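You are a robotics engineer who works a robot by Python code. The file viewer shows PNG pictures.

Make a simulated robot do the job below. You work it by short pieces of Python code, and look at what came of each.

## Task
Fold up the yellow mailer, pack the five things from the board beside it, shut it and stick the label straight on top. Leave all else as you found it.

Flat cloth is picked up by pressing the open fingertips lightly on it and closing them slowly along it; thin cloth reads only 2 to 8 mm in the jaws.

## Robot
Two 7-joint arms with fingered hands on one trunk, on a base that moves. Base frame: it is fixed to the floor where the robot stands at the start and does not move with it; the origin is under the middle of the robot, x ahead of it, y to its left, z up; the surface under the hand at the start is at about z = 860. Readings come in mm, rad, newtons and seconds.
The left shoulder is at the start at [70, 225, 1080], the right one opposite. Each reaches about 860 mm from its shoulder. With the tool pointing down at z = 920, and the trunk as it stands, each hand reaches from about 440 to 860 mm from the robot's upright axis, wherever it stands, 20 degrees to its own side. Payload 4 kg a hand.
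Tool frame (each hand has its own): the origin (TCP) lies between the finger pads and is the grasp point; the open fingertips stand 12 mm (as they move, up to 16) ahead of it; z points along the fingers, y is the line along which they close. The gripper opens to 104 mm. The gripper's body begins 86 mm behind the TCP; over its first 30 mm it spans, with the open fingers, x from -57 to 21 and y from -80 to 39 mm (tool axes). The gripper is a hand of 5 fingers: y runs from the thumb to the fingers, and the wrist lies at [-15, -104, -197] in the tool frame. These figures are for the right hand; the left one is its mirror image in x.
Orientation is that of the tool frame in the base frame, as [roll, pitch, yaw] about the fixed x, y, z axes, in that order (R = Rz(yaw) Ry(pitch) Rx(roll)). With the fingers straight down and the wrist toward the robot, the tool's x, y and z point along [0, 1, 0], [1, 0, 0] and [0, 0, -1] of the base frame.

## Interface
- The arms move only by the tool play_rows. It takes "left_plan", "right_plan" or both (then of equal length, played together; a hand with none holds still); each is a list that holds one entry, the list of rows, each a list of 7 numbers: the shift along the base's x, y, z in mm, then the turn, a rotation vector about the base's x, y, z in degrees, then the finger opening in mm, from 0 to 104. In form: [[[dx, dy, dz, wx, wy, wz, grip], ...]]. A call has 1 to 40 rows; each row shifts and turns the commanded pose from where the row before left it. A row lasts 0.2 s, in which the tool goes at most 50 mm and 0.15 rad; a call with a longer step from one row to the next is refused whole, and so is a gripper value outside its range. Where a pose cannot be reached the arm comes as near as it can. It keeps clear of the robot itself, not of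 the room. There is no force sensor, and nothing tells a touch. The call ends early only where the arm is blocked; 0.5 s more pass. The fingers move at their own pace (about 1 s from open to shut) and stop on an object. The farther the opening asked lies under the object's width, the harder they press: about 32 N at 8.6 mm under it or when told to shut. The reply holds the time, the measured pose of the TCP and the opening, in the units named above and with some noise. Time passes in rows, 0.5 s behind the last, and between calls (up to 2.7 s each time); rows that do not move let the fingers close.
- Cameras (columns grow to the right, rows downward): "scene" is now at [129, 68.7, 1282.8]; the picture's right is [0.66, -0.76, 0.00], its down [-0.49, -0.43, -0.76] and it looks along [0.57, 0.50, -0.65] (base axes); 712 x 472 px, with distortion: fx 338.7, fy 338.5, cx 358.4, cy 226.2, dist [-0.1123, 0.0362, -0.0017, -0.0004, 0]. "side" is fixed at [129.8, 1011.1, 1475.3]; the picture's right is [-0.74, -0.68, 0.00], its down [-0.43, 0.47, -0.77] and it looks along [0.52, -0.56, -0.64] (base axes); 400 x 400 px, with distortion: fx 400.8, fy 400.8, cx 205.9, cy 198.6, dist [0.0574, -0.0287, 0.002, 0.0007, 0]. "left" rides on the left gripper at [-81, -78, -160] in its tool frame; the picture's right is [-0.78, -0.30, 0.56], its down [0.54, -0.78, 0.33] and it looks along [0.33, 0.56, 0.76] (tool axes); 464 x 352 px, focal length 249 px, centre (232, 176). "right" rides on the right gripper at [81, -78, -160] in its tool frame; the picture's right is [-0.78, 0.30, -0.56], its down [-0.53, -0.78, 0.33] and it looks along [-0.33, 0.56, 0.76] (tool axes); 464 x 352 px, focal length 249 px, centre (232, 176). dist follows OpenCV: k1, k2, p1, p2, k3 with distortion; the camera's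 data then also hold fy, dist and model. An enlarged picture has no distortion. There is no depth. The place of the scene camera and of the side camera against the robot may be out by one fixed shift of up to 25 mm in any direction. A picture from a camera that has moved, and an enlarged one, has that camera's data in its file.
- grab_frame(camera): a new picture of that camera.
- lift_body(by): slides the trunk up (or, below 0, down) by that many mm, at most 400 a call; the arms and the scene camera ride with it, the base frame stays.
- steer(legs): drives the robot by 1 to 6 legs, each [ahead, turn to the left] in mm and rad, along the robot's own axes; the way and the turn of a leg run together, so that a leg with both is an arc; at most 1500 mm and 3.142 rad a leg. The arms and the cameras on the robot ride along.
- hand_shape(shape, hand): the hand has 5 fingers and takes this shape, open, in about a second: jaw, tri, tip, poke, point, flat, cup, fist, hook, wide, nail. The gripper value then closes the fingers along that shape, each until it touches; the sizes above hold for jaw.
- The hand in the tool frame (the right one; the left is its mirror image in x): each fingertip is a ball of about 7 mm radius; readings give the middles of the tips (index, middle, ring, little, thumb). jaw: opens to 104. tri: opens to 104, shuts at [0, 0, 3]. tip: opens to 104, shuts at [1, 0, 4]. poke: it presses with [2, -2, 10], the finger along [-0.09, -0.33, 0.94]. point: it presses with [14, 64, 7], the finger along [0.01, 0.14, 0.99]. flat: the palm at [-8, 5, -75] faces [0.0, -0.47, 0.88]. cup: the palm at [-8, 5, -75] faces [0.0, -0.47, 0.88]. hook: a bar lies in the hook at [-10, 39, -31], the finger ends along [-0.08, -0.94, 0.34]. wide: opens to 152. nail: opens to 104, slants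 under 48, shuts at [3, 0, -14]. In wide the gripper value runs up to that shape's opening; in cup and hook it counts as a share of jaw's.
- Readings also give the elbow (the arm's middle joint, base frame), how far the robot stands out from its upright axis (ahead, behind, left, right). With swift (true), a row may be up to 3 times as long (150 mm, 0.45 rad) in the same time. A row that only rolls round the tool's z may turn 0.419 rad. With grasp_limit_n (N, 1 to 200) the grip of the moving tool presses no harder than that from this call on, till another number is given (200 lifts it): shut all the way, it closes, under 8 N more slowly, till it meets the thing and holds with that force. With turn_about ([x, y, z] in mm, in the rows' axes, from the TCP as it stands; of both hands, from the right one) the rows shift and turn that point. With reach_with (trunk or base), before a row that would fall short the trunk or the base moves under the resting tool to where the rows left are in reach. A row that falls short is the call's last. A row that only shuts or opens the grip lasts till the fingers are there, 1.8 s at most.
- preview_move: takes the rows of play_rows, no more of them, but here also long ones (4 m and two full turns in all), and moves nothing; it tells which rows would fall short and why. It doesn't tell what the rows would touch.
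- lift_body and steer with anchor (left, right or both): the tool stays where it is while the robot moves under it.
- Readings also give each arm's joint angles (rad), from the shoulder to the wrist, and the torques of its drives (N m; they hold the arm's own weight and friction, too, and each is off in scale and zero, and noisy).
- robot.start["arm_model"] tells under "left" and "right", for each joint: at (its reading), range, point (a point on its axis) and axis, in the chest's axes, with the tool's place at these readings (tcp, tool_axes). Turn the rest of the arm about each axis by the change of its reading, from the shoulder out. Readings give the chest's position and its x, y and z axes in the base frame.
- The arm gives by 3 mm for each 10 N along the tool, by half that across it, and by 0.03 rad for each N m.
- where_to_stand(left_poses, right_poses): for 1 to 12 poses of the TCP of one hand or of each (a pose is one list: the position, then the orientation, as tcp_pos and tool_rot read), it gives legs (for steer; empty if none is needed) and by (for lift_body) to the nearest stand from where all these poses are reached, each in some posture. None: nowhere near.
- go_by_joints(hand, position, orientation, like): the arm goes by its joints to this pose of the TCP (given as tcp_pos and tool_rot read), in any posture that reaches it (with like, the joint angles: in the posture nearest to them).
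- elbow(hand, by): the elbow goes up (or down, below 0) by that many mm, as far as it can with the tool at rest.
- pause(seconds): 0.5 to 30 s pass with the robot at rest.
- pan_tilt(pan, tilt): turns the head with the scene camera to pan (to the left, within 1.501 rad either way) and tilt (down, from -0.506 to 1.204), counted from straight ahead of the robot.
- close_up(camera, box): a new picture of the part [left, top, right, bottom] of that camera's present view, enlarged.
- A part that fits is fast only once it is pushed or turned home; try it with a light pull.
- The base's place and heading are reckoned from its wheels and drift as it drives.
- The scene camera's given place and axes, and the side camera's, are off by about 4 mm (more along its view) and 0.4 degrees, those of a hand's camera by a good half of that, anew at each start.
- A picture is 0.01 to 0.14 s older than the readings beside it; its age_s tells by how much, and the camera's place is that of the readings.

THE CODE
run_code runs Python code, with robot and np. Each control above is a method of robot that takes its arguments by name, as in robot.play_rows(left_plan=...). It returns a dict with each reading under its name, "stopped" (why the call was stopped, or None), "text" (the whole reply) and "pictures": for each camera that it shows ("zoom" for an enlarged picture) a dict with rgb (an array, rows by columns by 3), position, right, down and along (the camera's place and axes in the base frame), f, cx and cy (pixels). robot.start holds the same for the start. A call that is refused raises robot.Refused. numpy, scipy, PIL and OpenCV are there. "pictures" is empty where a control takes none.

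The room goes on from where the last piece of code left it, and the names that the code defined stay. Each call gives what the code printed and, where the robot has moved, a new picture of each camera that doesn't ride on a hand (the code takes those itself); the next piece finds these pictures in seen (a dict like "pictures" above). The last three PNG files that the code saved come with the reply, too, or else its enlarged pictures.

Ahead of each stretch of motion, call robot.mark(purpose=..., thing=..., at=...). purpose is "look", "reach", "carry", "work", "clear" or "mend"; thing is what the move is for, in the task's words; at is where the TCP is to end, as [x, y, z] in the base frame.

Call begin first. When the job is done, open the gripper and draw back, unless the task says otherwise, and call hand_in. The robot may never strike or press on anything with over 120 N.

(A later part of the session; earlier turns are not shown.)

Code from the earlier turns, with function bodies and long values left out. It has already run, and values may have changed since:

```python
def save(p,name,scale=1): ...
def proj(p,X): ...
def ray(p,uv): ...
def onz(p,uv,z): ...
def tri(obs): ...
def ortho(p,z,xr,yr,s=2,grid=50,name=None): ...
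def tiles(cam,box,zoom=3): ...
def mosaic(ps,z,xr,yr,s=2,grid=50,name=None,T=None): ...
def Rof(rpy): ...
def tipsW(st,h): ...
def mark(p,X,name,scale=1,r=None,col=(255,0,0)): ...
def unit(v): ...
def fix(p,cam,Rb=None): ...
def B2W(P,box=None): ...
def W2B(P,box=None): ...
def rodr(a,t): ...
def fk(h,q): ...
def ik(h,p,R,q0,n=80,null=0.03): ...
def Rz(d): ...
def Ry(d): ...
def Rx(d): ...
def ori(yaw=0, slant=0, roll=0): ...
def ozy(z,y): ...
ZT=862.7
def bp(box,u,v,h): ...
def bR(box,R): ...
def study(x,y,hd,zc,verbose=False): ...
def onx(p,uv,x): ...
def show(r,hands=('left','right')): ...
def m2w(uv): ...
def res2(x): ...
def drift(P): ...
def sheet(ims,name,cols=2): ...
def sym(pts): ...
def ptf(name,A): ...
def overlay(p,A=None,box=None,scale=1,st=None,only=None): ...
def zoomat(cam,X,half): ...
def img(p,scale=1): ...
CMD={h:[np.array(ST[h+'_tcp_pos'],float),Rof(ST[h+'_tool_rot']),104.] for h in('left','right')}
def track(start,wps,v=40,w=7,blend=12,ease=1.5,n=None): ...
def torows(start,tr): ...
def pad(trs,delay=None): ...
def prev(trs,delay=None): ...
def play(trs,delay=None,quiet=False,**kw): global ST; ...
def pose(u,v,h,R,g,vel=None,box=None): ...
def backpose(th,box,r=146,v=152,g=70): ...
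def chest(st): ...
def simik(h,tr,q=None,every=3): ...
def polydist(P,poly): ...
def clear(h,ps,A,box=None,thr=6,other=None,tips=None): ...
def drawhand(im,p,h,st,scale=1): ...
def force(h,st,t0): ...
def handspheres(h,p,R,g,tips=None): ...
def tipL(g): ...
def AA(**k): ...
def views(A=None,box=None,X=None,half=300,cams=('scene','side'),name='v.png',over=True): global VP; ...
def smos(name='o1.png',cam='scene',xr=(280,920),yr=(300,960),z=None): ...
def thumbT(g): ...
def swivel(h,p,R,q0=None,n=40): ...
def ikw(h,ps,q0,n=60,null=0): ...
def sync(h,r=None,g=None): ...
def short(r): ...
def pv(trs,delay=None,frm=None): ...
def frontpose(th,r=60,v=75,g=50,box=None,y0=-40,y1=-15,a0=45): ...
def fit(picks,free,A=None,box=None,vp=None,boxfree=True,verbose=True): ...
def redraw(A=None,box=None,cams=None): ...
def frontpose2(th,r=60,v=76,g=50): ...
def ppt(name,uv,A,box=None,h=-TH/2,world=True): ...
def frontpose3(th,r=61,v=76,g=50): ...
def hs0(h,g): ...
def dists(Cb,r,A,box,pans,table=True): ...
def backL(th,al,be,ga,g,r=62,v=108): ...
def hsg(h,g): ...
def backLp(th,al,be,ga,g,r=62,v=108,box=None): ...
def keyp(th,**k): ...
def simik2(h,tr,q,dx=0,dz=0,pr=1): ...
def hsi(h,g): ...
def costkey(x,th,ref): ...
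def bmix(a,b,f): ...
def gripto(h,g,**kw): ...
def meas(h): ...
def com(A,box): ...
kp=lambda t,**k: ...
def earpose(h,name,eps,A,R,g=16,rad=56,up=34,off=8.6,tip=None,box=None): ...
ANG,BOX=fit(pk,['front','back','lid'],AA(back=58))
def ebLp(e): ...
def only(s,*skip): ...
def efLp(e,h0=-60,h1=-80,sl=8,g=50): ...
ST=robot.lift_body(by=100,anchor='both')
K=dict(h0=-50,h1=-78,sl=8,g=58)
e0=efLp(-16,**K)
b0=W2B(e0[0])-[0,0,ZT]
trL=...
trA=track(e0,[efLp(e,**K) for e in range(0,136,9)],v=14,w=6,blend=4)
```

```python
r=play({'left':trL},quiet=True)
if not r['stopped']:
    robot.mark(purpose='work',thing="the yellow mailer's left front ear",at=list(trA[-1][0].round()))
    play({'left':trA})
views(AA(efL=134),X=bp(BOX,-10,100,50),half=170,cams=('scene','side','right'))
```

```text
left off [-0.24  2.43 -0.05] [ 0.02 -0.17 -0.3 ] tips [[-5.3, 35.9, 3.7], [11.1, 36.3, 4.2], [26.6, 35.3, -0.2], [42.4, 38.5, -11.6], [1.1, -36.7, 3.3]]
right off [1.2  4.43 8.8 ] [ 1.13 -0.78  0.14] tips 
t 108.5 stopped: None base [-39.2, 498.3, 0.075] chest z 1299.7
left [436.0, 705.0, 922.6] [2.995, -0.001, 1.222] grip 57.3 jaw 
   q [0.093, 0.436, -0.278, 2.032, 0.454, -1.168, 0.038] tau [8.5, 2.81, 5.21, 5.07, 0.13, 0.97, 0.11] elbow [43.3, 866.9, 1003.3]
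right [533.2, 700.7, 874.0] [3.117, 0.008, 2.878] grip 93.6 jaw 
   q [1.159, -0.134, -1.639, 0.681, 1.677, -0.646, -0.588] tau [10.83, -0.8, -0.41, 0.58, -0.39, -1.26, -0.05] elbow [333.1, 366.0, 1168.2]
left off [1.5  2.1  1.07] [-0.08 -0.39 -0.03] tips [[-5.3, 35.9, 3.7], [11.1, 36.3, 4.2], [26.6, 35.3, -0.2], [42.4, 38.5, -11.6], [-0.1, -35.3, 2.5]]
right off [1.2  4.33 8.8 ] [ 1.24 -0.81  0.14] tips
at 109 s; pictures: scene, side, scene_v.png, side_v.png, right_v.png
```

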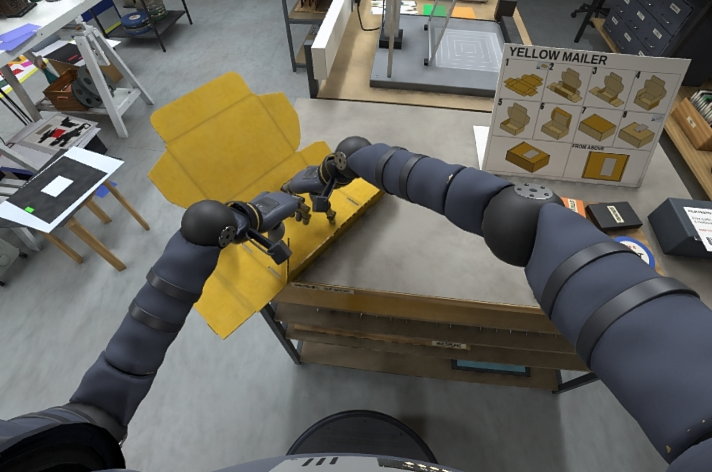

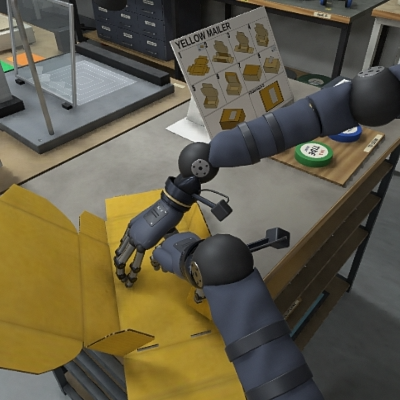

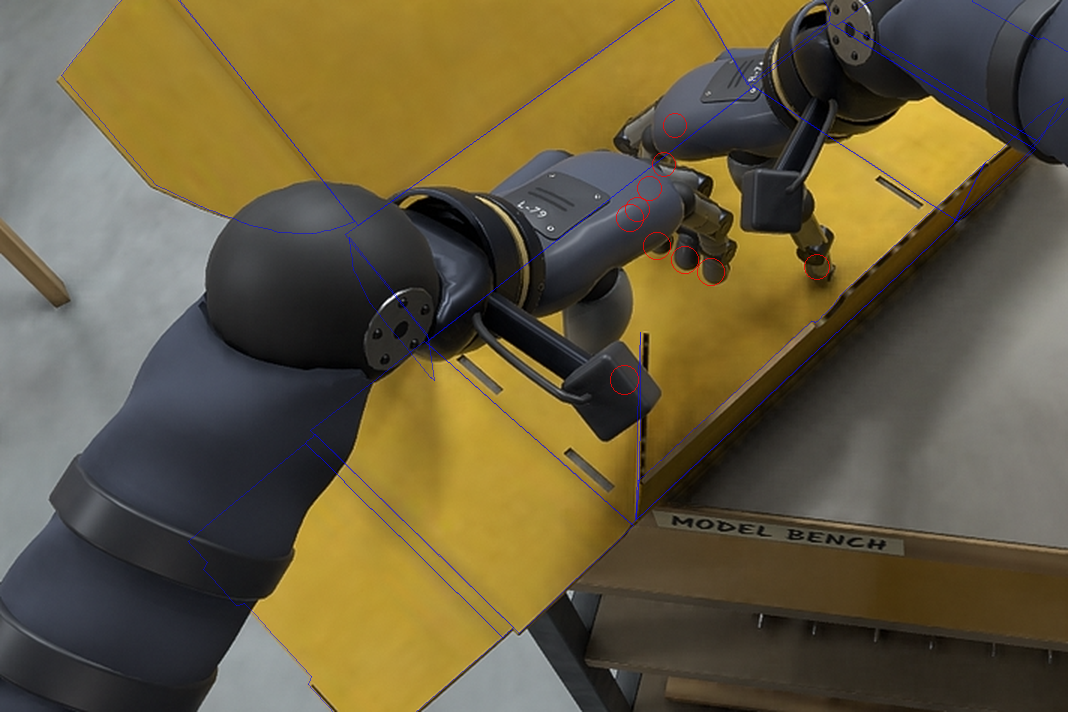

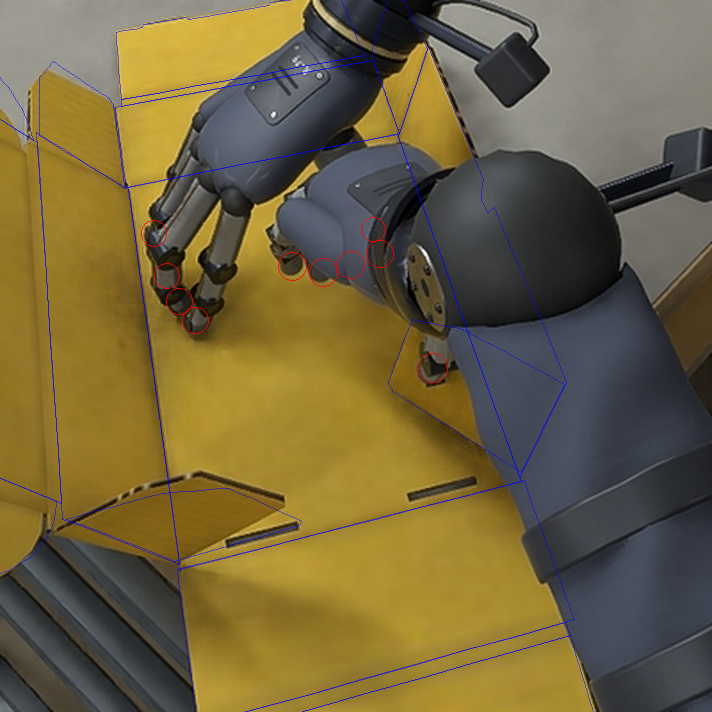

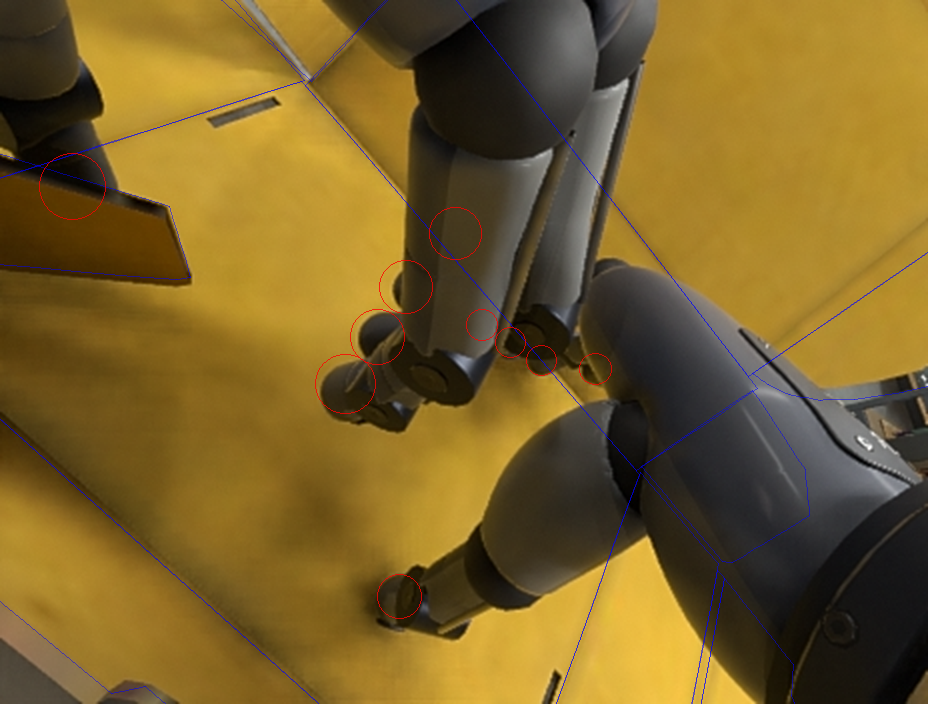

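```python
pk=[('side',(202,474),'ebL',(139.4,205.4)),('side',(284,500),'ebL',(91.5,205.4)),('side',(43,64),'ebR',(139.4,-205.4)),('side',(46,531),'back',(157.8,126)),('side',(262,534),'floor',(44.6,122.2),0),('side',(442,489),'floor',(-44.6,122.2),0),('side',(116,31),'inR',(78.4,-280),0),
('scene',(57,77),'flL',(293.3,181.4),0),('scene',(151,185),'flL',(229.5,181.4),0),('scene',(589,470),'floor',(-44.6,122.2),0),('scene',(899,191),'floor',(-44.6,-122.2),0),('right',(190,280),'efL',(-91.5,205.4)),('right',(168,208),'efL',(-139.4,205.4)),('right',(243,111),'floor',(44.6,122.2),0)]
a,b=fit(pk,['back','ebL','efL','front','lid'],AA(efL=135)); BOX=b
```

```text
box [505.39 712.36] 58.07 {'back': 46.8, 'ebL': 77.5, 'efL': 134.6, 'front': 73.2, 'lid': 2.7} res mm [0.39 0.25 3.4  1.05 0.6  0.68 0.44 0.8  1.07 0.79 0.55 0.28 0.29 1.1 ]
at 109 s; pictures: none, as the robot has not moved
```

```python
ANG.update(back=46.8,ebL=77.5,efL=134.6,lid=2.7)
old=VP['side']
ST=robot.pause(seconds=6); show(ST)
views(X=bp(BOX,-10,100,50),half=170,cams=('scene','side'))
print(np.abs(np.array(old[0]['rgb'],float)-np.array(VP['side'][0]['rgb'],float)).mean())
```

```text
t 117.2 stopped: None base [-39.2, 498.3, 0.075] chest z 1299.7
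left [435.9, 705.0, 922.5] [2.994, 0.0, 1.224] grip 58.6 jaw 
   q [0.091, 0.436, -0.278, 2.032, 0.454, -1.166, 0.038] tau [8.73, 3.58, 5.58, 5.21, 0.16, 1.0, 0.04] elbow [43.3, 866.9, 1003.3]
right [532.8, 700.9, 874.0] [3.118, 0.007, 2.874] grip 92.4 jaw 
   q [1.161, -0.136, -1.642, 0.681, 1.676, -0.646, -0.581] tau [11.72, -1.04, -0.96, 0.16, -0.7, -1.27, -0.16] elbow [333.1, 366.0, 1168.2]
2.0726125
at 118 s; pictures: scene, side, scene_v.png, side_v.png
```

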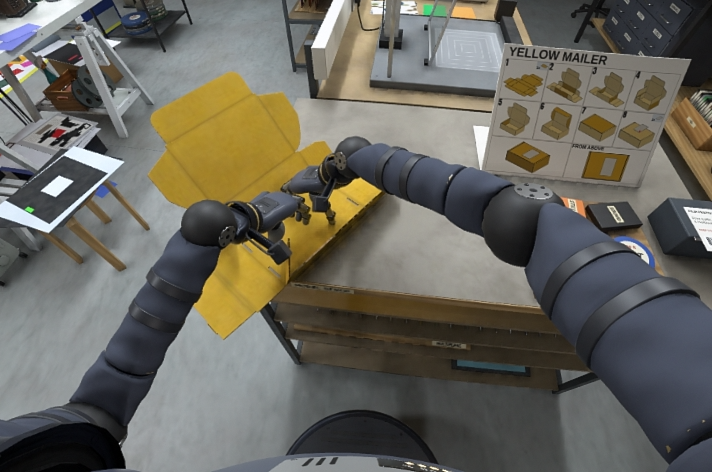

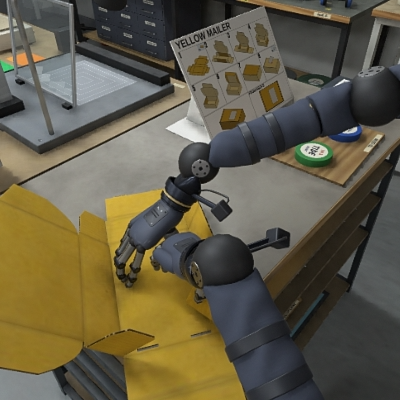

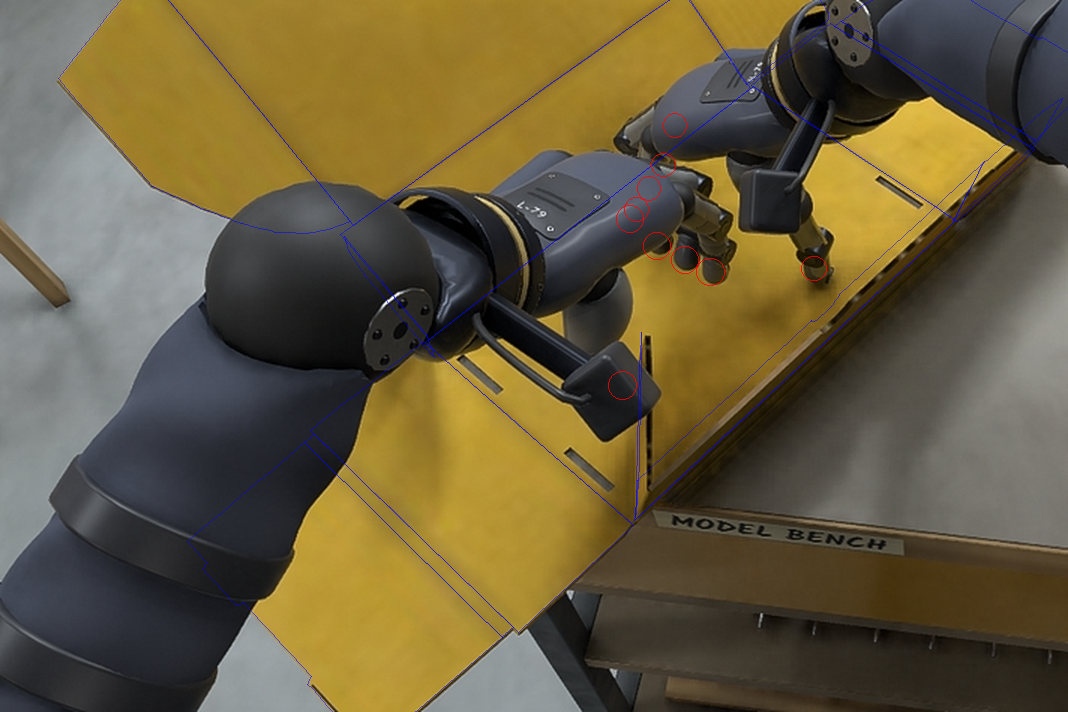

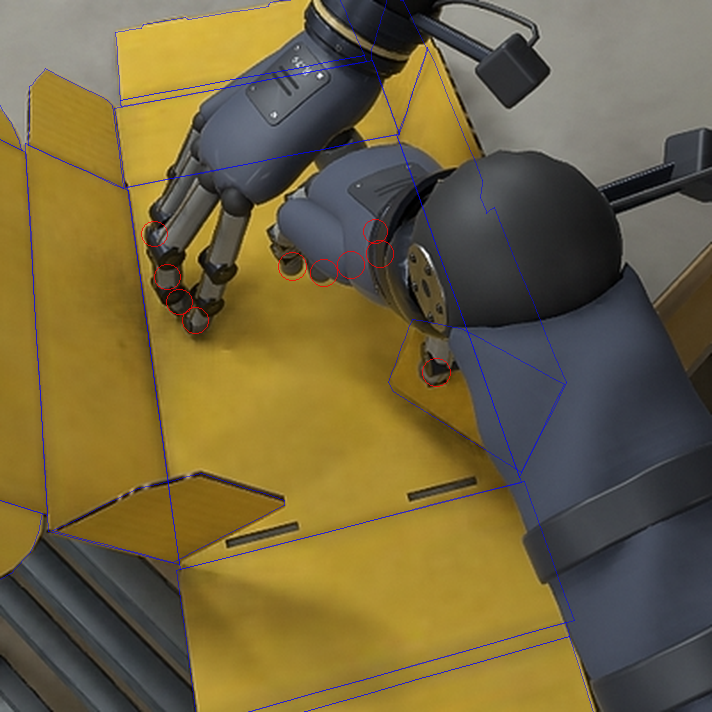

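```python
ANG.update(efL=78,front=70)
def wallpts(th,phi,d,rt,off=8.6):
    """(distance out, height) of the fingertip on the inner wall and of the thumb tip on the outer wall"""
    t,a,p=np.radians([th,th+phi/2,th+phi]); e=lambda x:np.array([np.cos(x),np.sin(x)]); n=lambda x:np.array([np.sin(x),-np.cos(x)])
    o=np.array([128.5,-1.4]); return o+74*e(t)+6.5*e(a)+d*e(p)+off*n(p), o+rt*e(t)+(off+.6)*n(t)
def forkpose(h,f,al,g,u0=-8,yaw=0,vel=None):
    s=1 if h=='left' else -1; R=ori(-90*s+yaw,al); t=np.array([0,g/2+7,4.])
    return pose(*(np.array([u0,s*f[0],f[1]])-R@t),R,g,vel)
def fork2(h,th,phi,d,rt,u0=-8,vel=None):
    f,t=wallpts(th,phi,d,rt); dv=t[0]-f[0];dh=f[1]-t[1]
    return forkpose(h,f,np.degrees(np.arctan2(dh,dv)),max(0,np.hypot(dv,dh)-15),u0,vel=vel)
def polar(a,r): return np.array([128.5+r*np.cos(np.radians(a))+8.6*np.sin(np.radians(a)),-1.4+r*np.sin(np.radians(a))-8.6*np.cos(np.radians(a))])
def sideA(s,th,phi,**k): return AA(**{'out'+s:th,'sp'+s:phi/2,'in'+s:phi/2},**k)
lift=[(0,132,56,100),(15,130,56,94),(30,128,55,86),(45,125,55,78),(60,122,55,70),(75,120,55,65),(90,119,54,63)]
P1=[forkpose('left',polar(a,r),al,g) for a,r,al,g in lift]
roll=[(90,55,50,54),(90,75,50,53),(90,95,50,50),(90,115,50,45),(90,135,50,38),(90,152,50,31),(90,166,50,26),(90,178,50,24)]
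P2=[fork2('left',*x) for x in roll]
for (a,r,al,g),p in zip(lift,P1): print(a,only(clear('left',p,sideA('L',a,0),thr=4,other=meas('right')),'xx'))
for x,p in zip(roll,P2): print(x,round(p[2]),clear('left',p,sideA('L',x[0],x[1],ebL=90,efL=90,back=80,front=85),thr=4,other=meas('right')))
s0=forkpose('left',(312,-14),54,100); s1=forkpose('left',(261,-23),56,100)
print(clear('left',s1,ANG,thr=8))
trL=track(CMD['left'],[efLp(105,**K),efLp(72,**K),pose(-25,190,92,ori(-75,18),66),forkpose('left',(300,75),44,92),s0+(25,),s1+(20,)],v=28,w=7,blend=8)
for i,p in enumerate(trL[4:]): print(i+4,clear('left',p,ANG,thr=6),end='|')
trA=track(s1,P1+P2,v=14,w=5,blend=5); print(len(trL),len(trA))
pv({'left':trL+trA}); q=simik2('left',(trL+trA)[::3],np.array(ST['left_joint angles']))
```

```text
0 inL/index:-7.7 inL/middle:-7.4 inL/ringtip:-7.3 inL/indextip:-7.2 inL/middletip:-6.9 inL/ring:-6.2 inL/littletip:-5.7
15 inL/littletip:-6.1 inL/ring:-5.8 inL/ringtip:-5.3 inL/middle:-4.8 inL/index:-4.0 inL/indextip:-3.5 inL/middletip:-3.3
30 inL/ring:-2.3 inL/littletip:-2.1 inL/middle:-1.8 inL/ringtip:-1.8 inL/index:-1.2 inL/indextip:-0.7 inL/middletip:-0.7
45 inL/middletip:0.2 inL/indextip:0.3 inL/ringtip:0.3 inL/middle:1.6 inL/index:1.7 inL/ring:1.7 inL/littletip:2.3
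60 inL/middletip:0.1 inL/indextip:0.3 inL/ringtip:1.4
75 inL/middletip:0.1 inL/indextip:0.4 inL/ringtip:2.4
90 inL/middletip:0.0 inL/indextip:0.4 inL/ringtip:3.3
(90, 55, 50, 54) 63 outL/thumbtip:0.9 inL/middletip:0.0 inL/indextip:0.5
(90, 75, 50, 53) 61 efL/thumbtip:3.9 outL/thumbtip:0.8 inL/middletip:0.0 inL/indextip:0.5
(90, 95, 50, 50) 57 efL/thumbtip:3.8 outL/thumbtip:0.7 inL/middletip:0.0 inL/indextip:0.5
(90, 115, 50, 45) 51 efL/thumbtip:3.6 outL/thumbtip:0.5 inL/middletip:0.1 inL/indextip:0.4 inL/ringtip:3.9
(90, 135, 50, 38) 42 efL/thumbtip:3.5 outL/thumbtip:0.4 inL/middletip:0.1 inL/indextip:0.4 inL/ringtip:3.3
(90, 152, 50, 31) 32 efL/thumbtip:3.5 outL/thumbtip:0.4 inL/middletip:0.1 inL/indextip:0.3 inL/ringtip:2.5
(90, 166, 50, 26) 21 efL/thumbtip:3.5 outL/thumbtip:0.4 inL/middletip:0.2 inL/indextip:0.3 inL/ringtip:1.7
(90, 178, 50, 24) 11 efL/thumbtip:3.4 outL/thumbtip:0.3 inL/middletip:0.2 inL/indextip:0.2 inL/ringtip:1.0 inL/littletip:3.6
inL/littletip:0.2 inL/ring:2.7 inL/ringtip:3.2 inL/middle:3.7 inL/index:4.4 inL/indextip:5.8 inL/middletip:6.1 inL/little:7.5
4 |5 |6 |7 |8 |9 |10 |11 |12 |13 |14 |15 |16 |17 |18 inL/littletip:1.4 inL/ringtip:4.5 inL/ring:4.5 inL/index:5.3 inL/middle:5.4 inL/indextip:5.8 inL/middletip:5.9|19 inL/littletip:0.2 inL/ring:2.7 inL/ringtip:3.2 inL/middle:3.7 inL/index:4.4 inL/indextip:5.8|20 32
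52 rows; every row is in reach left 
   0 [ 0.09  0.52 -0.33  2.05  0.45 -1.14  0.15] 0.0 0.46 elbow [  40.  889. 1014.]
   1 [-0.17  0.66 -0.19  2.23  0.37 -1.05  0.35] 0.0 0.28 elbow [ -33.  925. 1038.]
   2 [-0.68  0.88  0.17  2.31  0.68 -0.51  0.11] 0.0 0.2 elbow [-129.  973. 1125.]
   3 [-1.12  1.01  0.31  2.07  0.14  0.31  0.62] 0.0 0.03 elbow [-160.  999. 1209.]
   4 [-0.95  0.74  0.31  1.7  -0.29  0.89  0.85] 0.0 0.21 elbow [-195.  939. 1143.]
   5 [-0.66  0.61  0.16  1.29 -0.33  1.19  0.73] 0.0 0.49 elbow [-157.  907. 1075.]
   6 [-0.5   0.57  0.05  1.19 -0.33  1.19  0.69] 0.0 0.65 elbow [-124.  897. 1047.]
   7 [-0.54  0.59  0.06  1.27 -0.3   1.14  0.7 ] 0.0 0.61 elbow [-131.  902. 1055.]
   8 [-0.63  0.62  0.13  1.47 -0.31  1.03  0.77] 0.0 0.52 elbow [-151.  909. 1072.]
   9 [-0.68  0.61  0.2   1.64 -0.38  0.92  0.88] 0.0 0.47 elbow [-162.  908. 1079.]
   10 [-0.66  0.59  0.23  1.76 -0.48  0.82  1.01] 0.0 0.49 elbow [-160.  904. 1074.]
   11 [-0.6   0.6   0.21  1.83 -0.55  0.71  1.11] 0.0 0.55 elbow [-145.  905. 1065.]
   12 [-0.51  0.63  0.11  1.87 -0.6   0.58  1.17] 0.0 0.64 elbow [-120.  916. 1059.]
   13 [-0.38  0.69 -0.03  1.86 -0.62  0.45  1.21] 0.0 0.65 elbow [ -86.  930. 1055.]
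   14 [-0.22  0.99 -0.32  1.94 -0.6   0.13  1.38] 0.0 0.57 elbow [ -38.  997. 1114.]
   15 [ 0.52  1.26 -1.18  2.   -0.22 -0.15  1.31] 0.0 0.52 elbow [  47. 1040. 1202.]
   16 [ 0.97  1.21 -1.6   1.98  0.57 -0.36  0.68] 0.0 0.53 elbow [  93. 1036. 1225.]
   17 [ 0.88  1.17 -1.47  1.95  0.84 -0.56  0.41] 0.0 0.56 elbow [  99. 1030. 1208.]
at 120 s; pictures: scene, side
```

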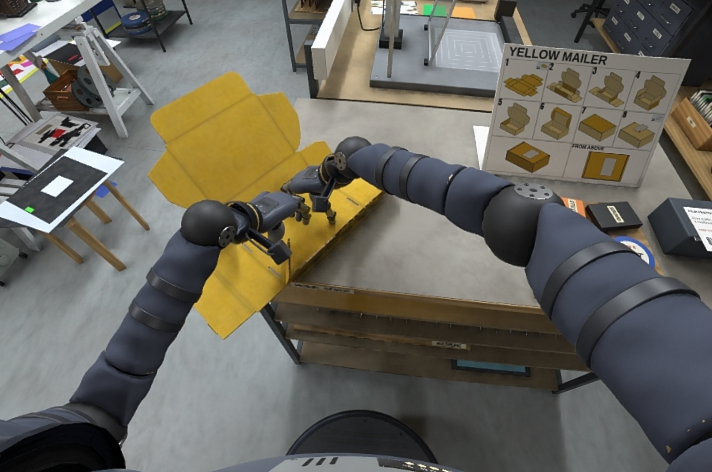

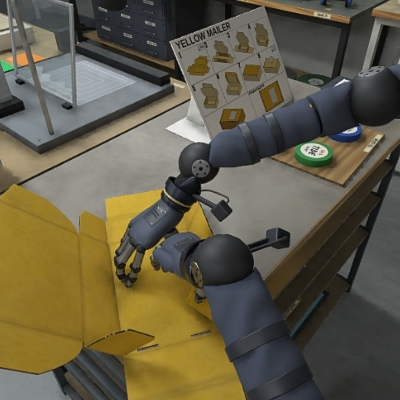

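```python
s1=forkpose('left',(261,-25),56,100)
trL=track(CMD['left'],[efLp(105,**K),efLp(72,**K),pose(-25,190,92,ori(-80,18),66),forkpose('left',(302,72),44,92,yaw=-6),s0+(25,),s1+(20,)],v=28,w=7,blend=8)
robot.mark(purpose='reach',thing="the yellow mailer's left side wall",at=list(s1[0].round()))
if pv({'left':trL}):
    play({'left':trL}); views(X=bp(BOX,0,120,40),half=190,cams=('scene','side','right'))
    trA=track(s1,P1+P2,v=14,w=5,blend=5); pv({'left':trA})
```

```text
20 rows; every row is in reach left 
t 124.6 stopped: None base [-39.2, 498.3, 0.075] chest z 1300.5
left [251.2, 864.1, 792.4] [2.167, -0.004, 1.018] grip 100.9 jaw 
   q [-0.454, 0.73, -0.244, 1.168, 0.003, 1.164, 0.492] tau [-0.75, 9.63, 6.03, 2.89, 0.74, 1.11, 0.05] elbow [-99.3, 936.2, 1068.5]
right [533.2, 700.7, 874.1] [3.118, 0.008, 2.88] grip 92.4 jaw 
   q [1.157, -0.138, -1.639, 0.675, 1.679, -0.646, -0.595] tau [10.39, -0.76, -0.46, 0.42, -0.39, -1.23, -0.02] elbow [330.0, 367.8, 1170.1]
left off [ 1.43  1.9  -0.28] [0.28 0.02 0.25] tips [[-6.0, 57.5, 3.1], [11.3, 56.7, 4.0], [27.9, 55.9, 0.7], [42.0, 55.8, -18.4], [-0.5, -58.2, 1.9]]
right off [1.2  4.33 8.9 ] [ 1.19 -0.79  0.25] tips 
32 rows; every row is in reach left
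at 127 s; pictures: scene, side, scene_v.png, side_v.png, right_v.png
```

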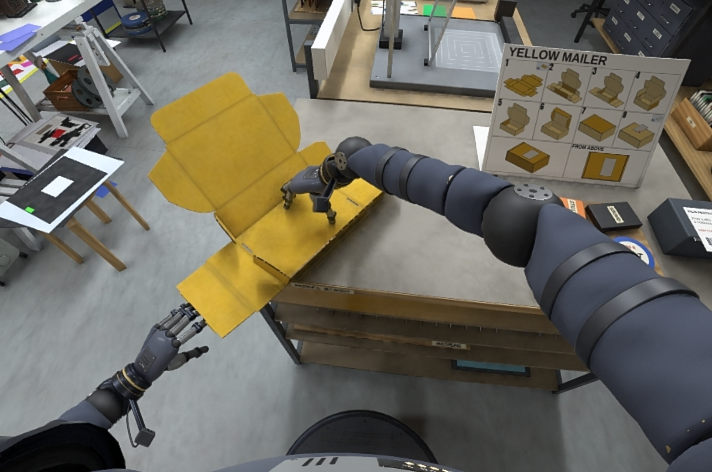

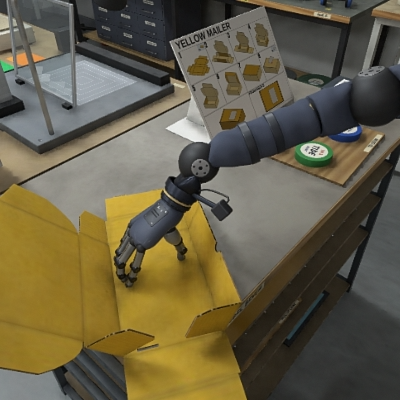

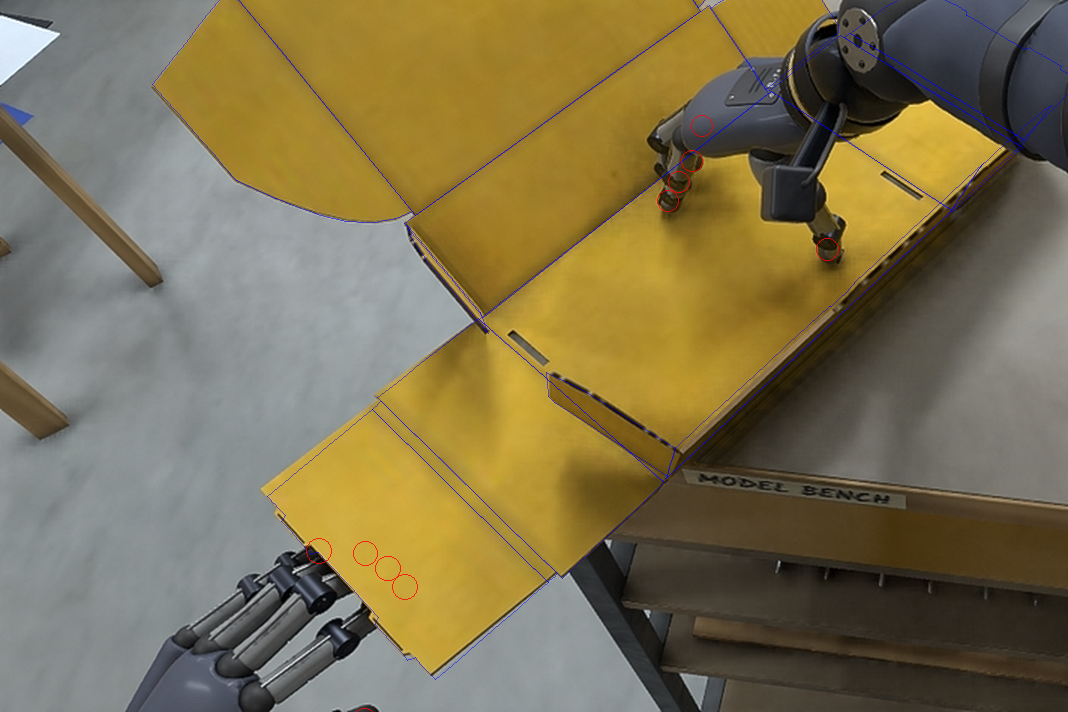

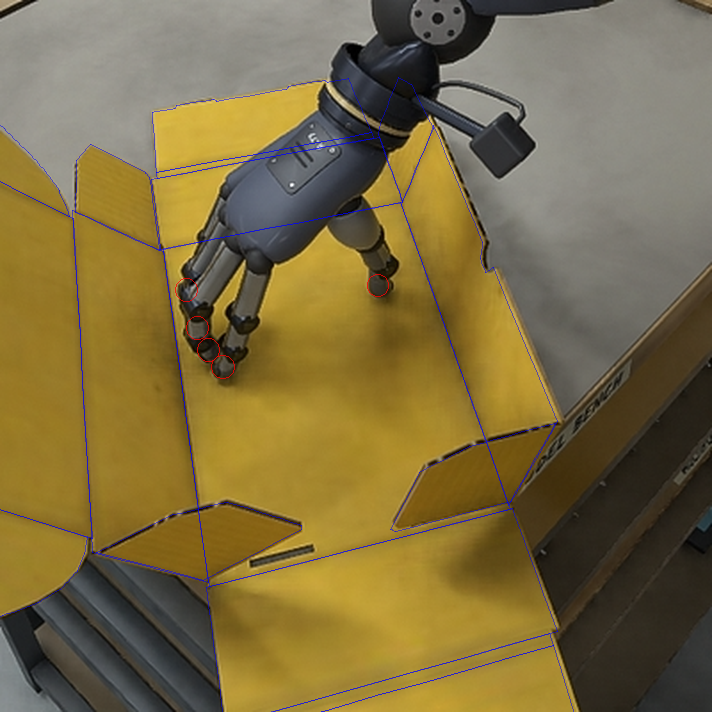

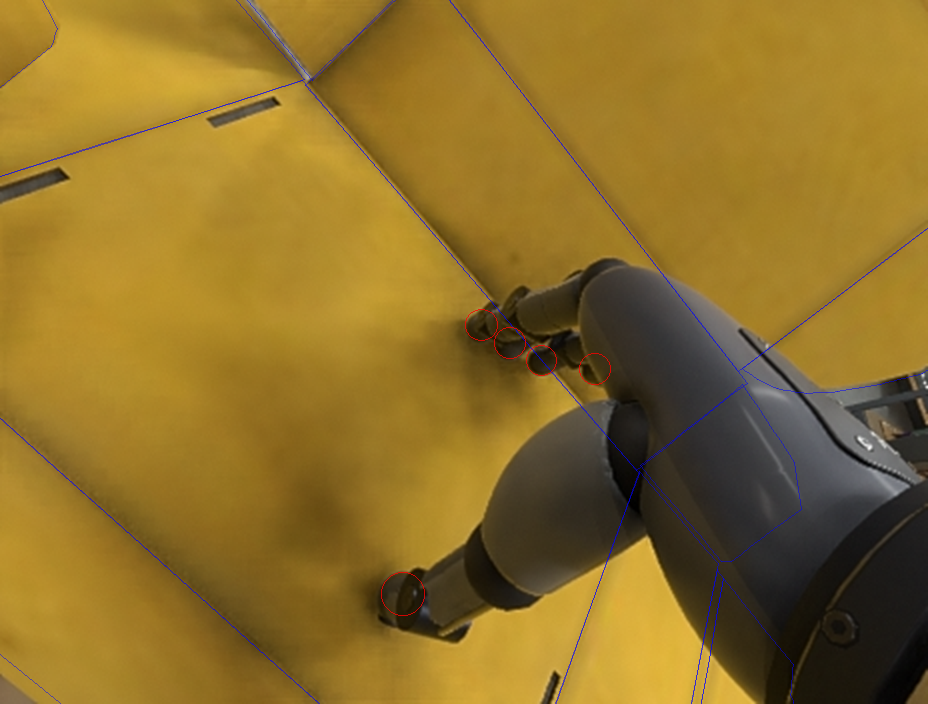

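```python
ANG.update(front=68.5)
def extra(r):
    keys=('t:','left_','right_','trunk','robot x','stands','chest','head pan')
    return [l for l in r['text'].split('\n') if not l.startswith(keys)]
trA=track(CMD['left'],P1+[fork2('left',88,50,50,54)],v=14,w=5,blend=5)
robot.mark(purpose='work',thing="the yellow mailer's left side wall",at=list(trA[-1][0].round()))
r=play({'left':trA}); print(extra(r)); views(sideA('L',88,50,ebL=90,efL=90),X=bp(BOX,0,110,60),half=170,cams=('scene','side','left'))
```

```text
t 131.3 stopped: None base [-39.2, 498.3, 0.075] chest z 1300.5
left [400.6, 773.2, 951.9] [2.137, -0.004, 1.014] grip 63.8 jaw 
   q [-0.311, 0.857, -0.255, 1.794, 0.101, 0.492, 0.574] tau [4.14, 9.45, 7.5, 4.42, 0.49, 0.78, 0.0] elbow [-59.6, 972.9, 1084.3]
right [533.2, 700.4, 874.0] [3.118, 0.008, 2.879] grip 91.7 jaw 
   q [1.157, -0.136, -1.639, 0.674, 1.679, -0.646, -0.595] tau [11.03, -1.82, -0.67, 0.45, -0.36, -1.4, 0.03] elbow [331.3, 367.4, 1165.8]
left off [2.53 3.4  1.3 ] [ 0.06 -0.33  0.02] tips [[-6.6, 40.3, 2.6], [10.5, 36.8, 3.7], [28.1, 38.7, 0.5], [42.4, 40.9, -12.2], [0.2, -38.3, 3.1]]
right off [1.2  4.03 8.8 ] [ 1.19 -0.8   0.2 ] tips 
["left joints allow a turn about the tool's z of: [3.84, -1.396]"]
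at 132 s; pictures: scene, side, scene_v.png, side_v.png, left_v.png
```

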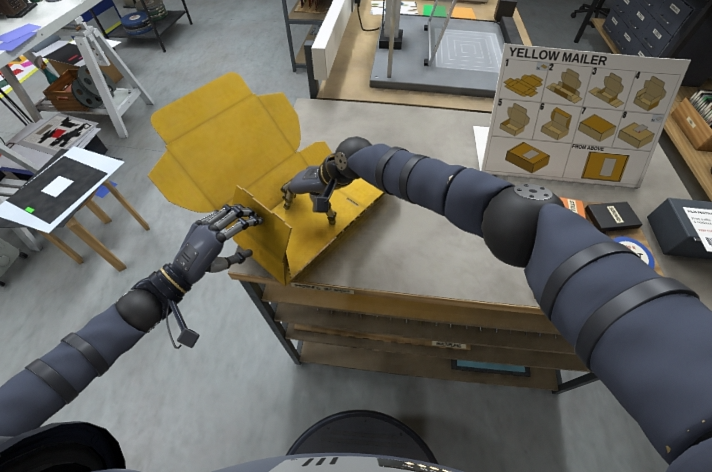

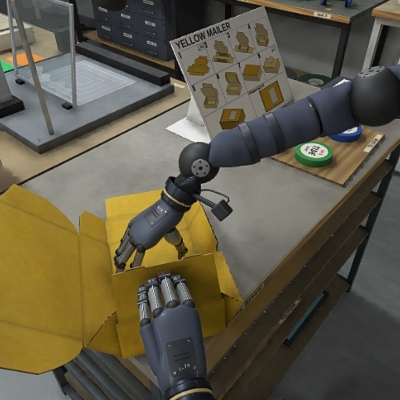

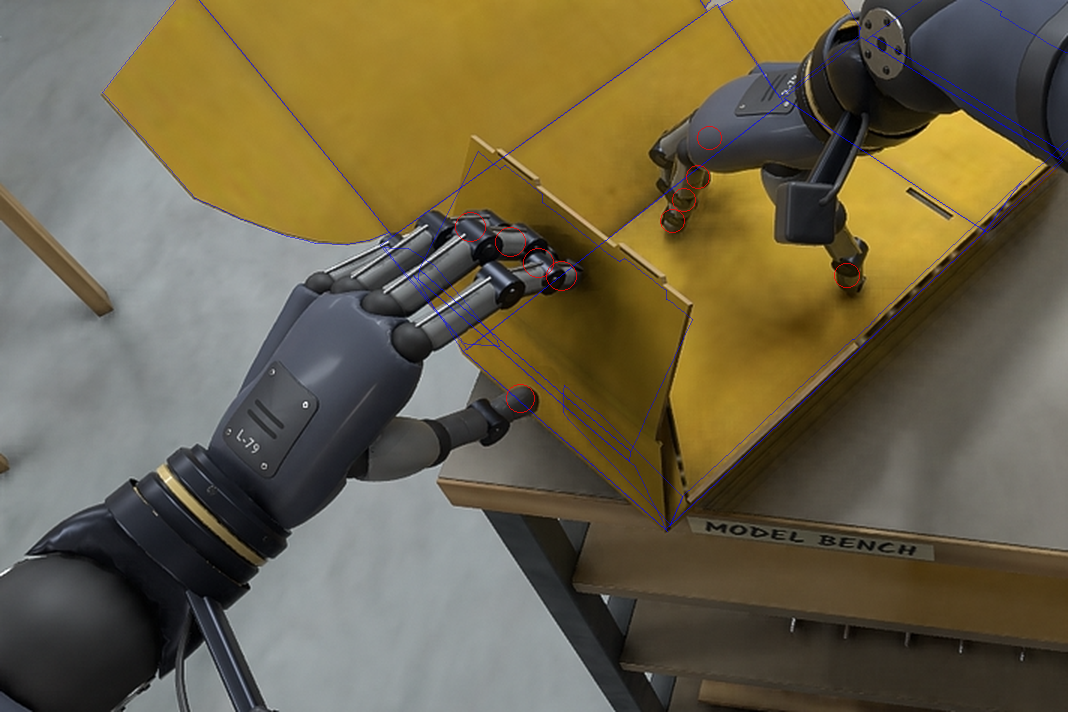

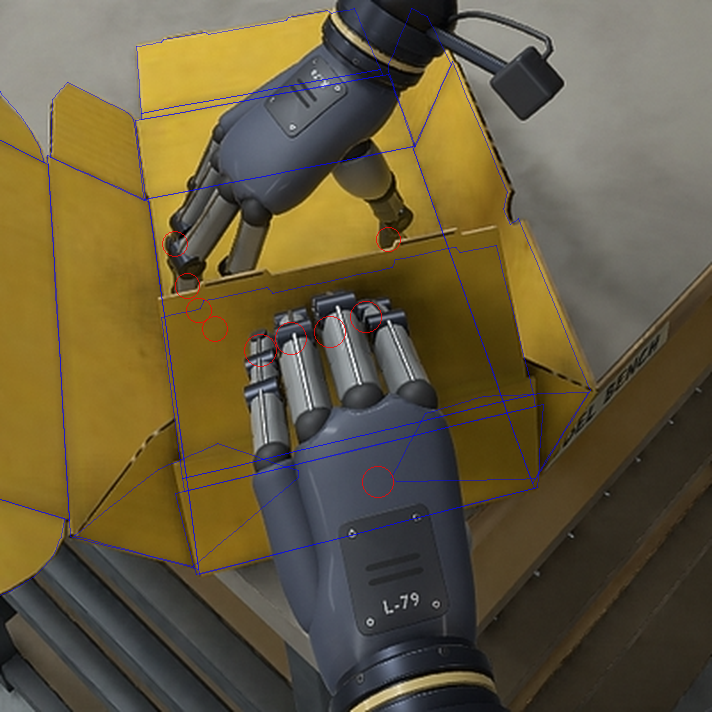

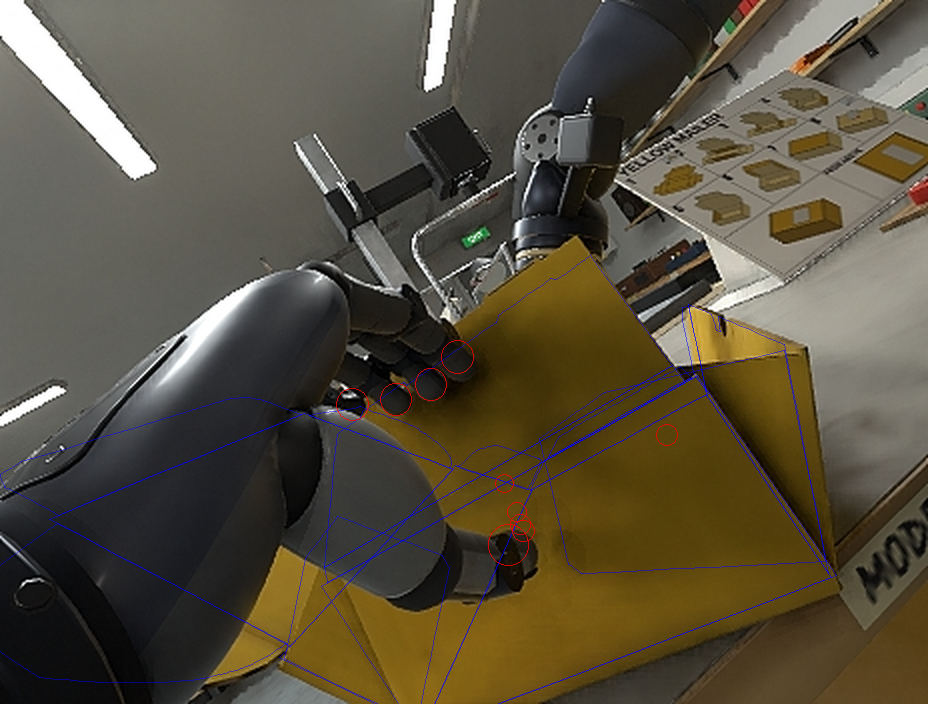

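```python
pk=[('scene',(472,136),'inL',(78.4,280)),('scene',(691,305),'inL',(-78.4,280)),('side',(159,298),'inL',(78.4,280)),('side',(498,228),'inL',(-78.4,280)),('side',(535,378),'outL',(-85.8,202.5),-2.8),('side',(175,463),'outL',(85.8,202.5),-2.8),
('left',(578,237),'inL',(-78.4,280)),('left',(695,374),'outL',(-85.8,202.5),-2.8),('left',(806,347),'front',(-157.6,126)),('side',(594,390),'front',(-157.6,126)),('side',(136,45),'inR',(78.4,-280),0),('scene',(929,202),'floor',(-44.6,-122.2),0),('side',(197,574),'outL',(85.8,128.5)),('side',(537,487),'outL',(-85.8,128.5)),('scene',(102,93),'flL',(293.3,181.4),0),('side',(68,84),'ebR',(139.4,-205.4))]
a,b=fit(pk,['outL','spL+inL','front','back'],sideA('L',100,20))
for e in(95,105,115,125):
    aa=dict(a,efL=e,ebL=e); print(e,[(proj(VP['side'][0],ppt(n,uv,aa,b))[0]*1.78).round() for n,uv in(('efL',(-152,180)),('ebL',(152,180)))])
redraw(dict(a,efL=112,ebL=100),b)
print(W2B(tipsW(ST,'left'),b)-[0,0,ZT])
```

```text
box [505.17 712.  ] 58.12 {'outL': 101.1, 'spL+inL': 10.2, 'front': 65.3, 'back': 46.1} res mm [0.73 0.65 0.42 0.89 0.5  1.51 1.91 1.75 2.3  2.13 0.29 0.8  0.42 0.59 0.35 0.8 ]
95 [array([492., 384.]), array([155., 461.])]
105 [array([490., 368.]), array([151., 445.])]
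115 [array([490., 354.]), array([145., 433.])]
125 [array([494., 341.]), array([136., 424.])]
[[-10.01  97.31 121.79]
 [  7.1   98.25 118.31]
 [ 24.69  99.93 121.7 ]
 [ 38.96 109.46 130.43]
 [ -2.93 139.05  55.22]]
at 132 s; pictures: scene_v.png, side_v.png, left_v.png
```

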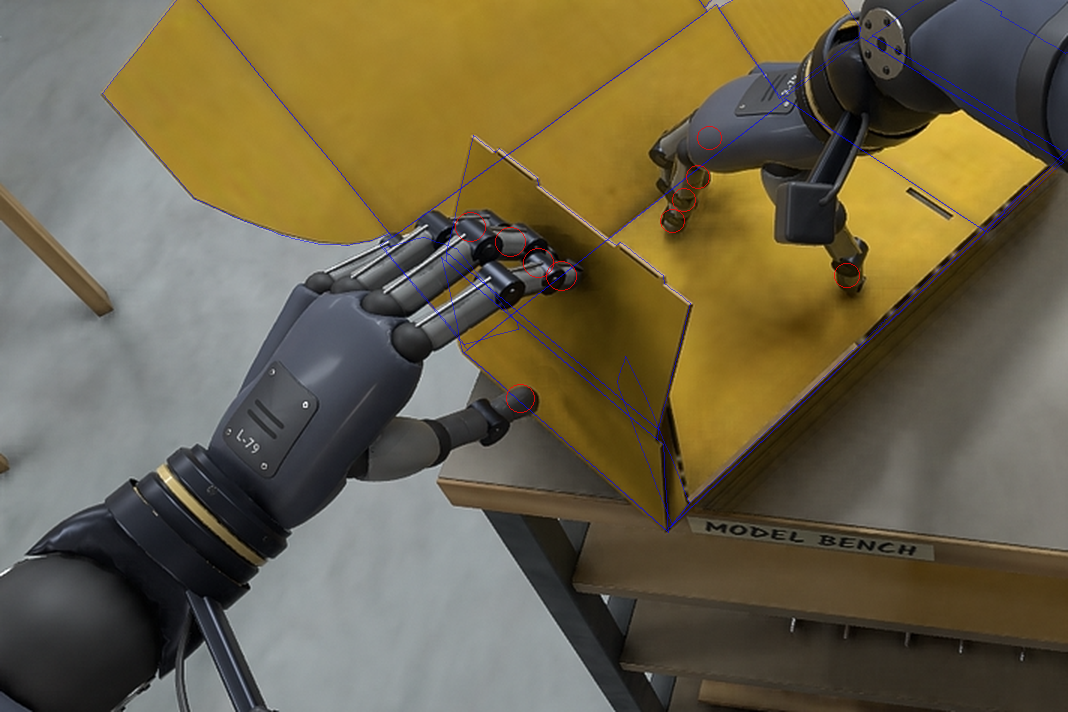

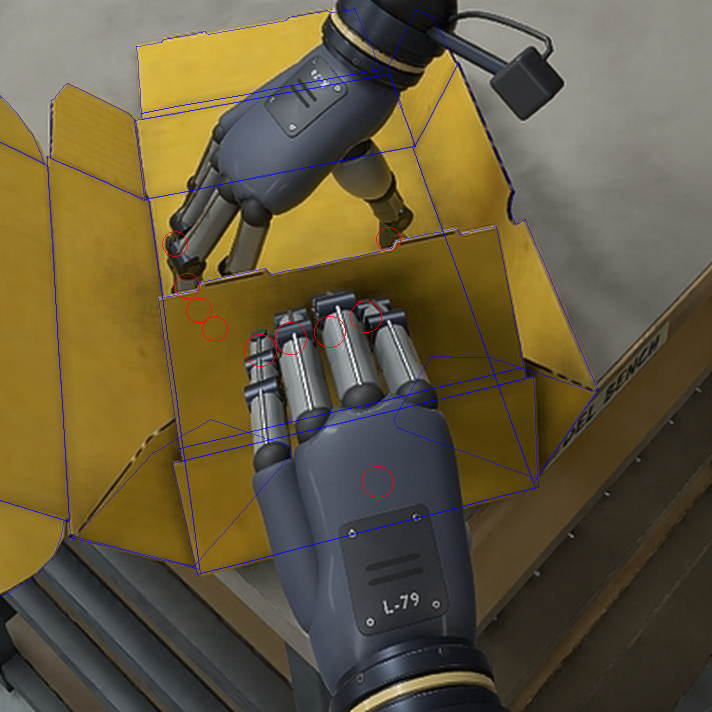

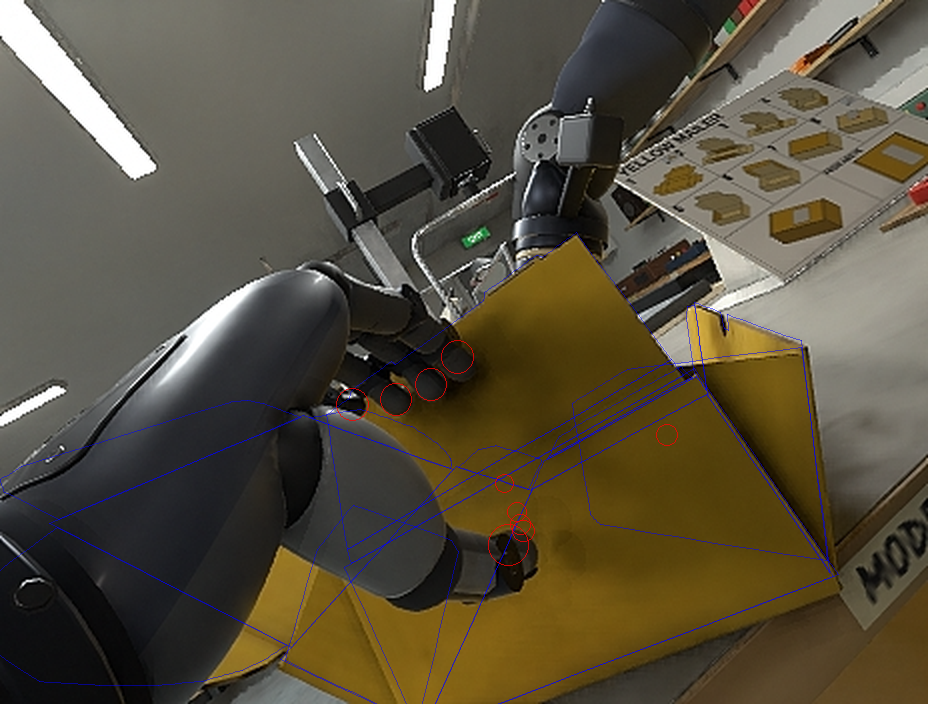

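```python
BOX=b; ANG.update(front=66,back=46,outL=60,spL=3,inL=3,efL=78,ebL=78)
bk=forkpose('left',polar(54,124),55,72,u0=-14)
trL=track(CMD['left'],[forkpose('left',polar(85,120),55,64,u0=-10),bk],v=22,blend=5,ease=1)
VH=-48
trR=track(CMD['right'],[pose(0,-32,30,ori(18,0),104,20),pose(-20,-38,92,ori(12,0),104),pose(-93,VH,96,ori(0,0),104),pose(-93,VH,40,ori(0,-1),104,25),pose(-93,VH,14,ori(0,-1),104,15),pose(-93,VH,6,ori(0,-1),104,6)],blend=8,ease=1)
for i,p in enumerate(trR): print(i,only(clear('right',p,ANG,thr=6,other=bk),'TABLE'),end='|')
robot.mark(purpose='mend',thing="the yellow mailer's front wall",at=list(trR[-1][0].round()))
if pv({'left':trL,'right':trR},{'right':len(trL)}):
    play({'left':trL,'right':trR},{'right':len(trL)}); views(X=bp(BOX,-20,40,50),half=200,cams=('scene','side','left'))
```

```text
0 floor/middletip:0.6 floor/indextip:1.1 floor/thumbtip:1.1 floor/ringtip:5.1|1 |2 |3 |4 |5 |6 |7 |8 |9 floor/middletip:4.3 floor/indextip:4.8 front/thenar:4.6|10 floor/middletip:-3.2 floor/indextip:-2.7 floor/ringtip:1.3 front/thenar:-0.8|11 floor/middletip:-6.2 floor/indextip:-5.7 floor/ringtip:-1.7 front/thenar:-2.3|19 rows; every row is in reach left 
t 136.4 stopped: None base [-39.2, 498.2, 0.075] chest z 1298.1
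left [298.6, 825.9, 922.2] [2.176, -0.003, 1.014] grip 74.6 jaw 
   q [-0.721, 0.911, -0.023, 1.791, 0.145, 0.737, 0.506] tau [0.57, 7.93, 6.96, 3.72, 0.56, 1.11, 0.04] elbow [-132.2, 979.2, 1131.4]
right [496.2, 611.1, 873.7] [3.136, 0.006, 2.586] grip 96.6 jaw 
   q [1.22, 0.234, -1.784, 1.333, 1.021, -0.6, 0.417] tau [13.7, -0.41, 2.98, 1.21, -0.06, -0.24, 0.0] elbow [346.9, 245.1, 1180.7]
left off [ 1.46  0.98 -1.43] [-0.03 -0.37 -0.02] tips [[-5.7, 42.6, 3.5], [11.1, 43.3, 3.8], [28.5, 42.5, 1.3], [42.6, 44.9, -12.7], [0.8, -44.8, 2.7]]
right off [-0.61  3.42  5.  ] [ 0.94 -0.99  0.06] tips [[5.9, 57.2, 3.7], [-10.5, 57.6, 2.4], [-28.0, 58.5, 0.6], [-44.2, 57.0, -18.5], [-0.6, -60.7, 0.8]]
at 137 s; pictures: scene, side, scene_v.png, side_v.png, left_v.png
```

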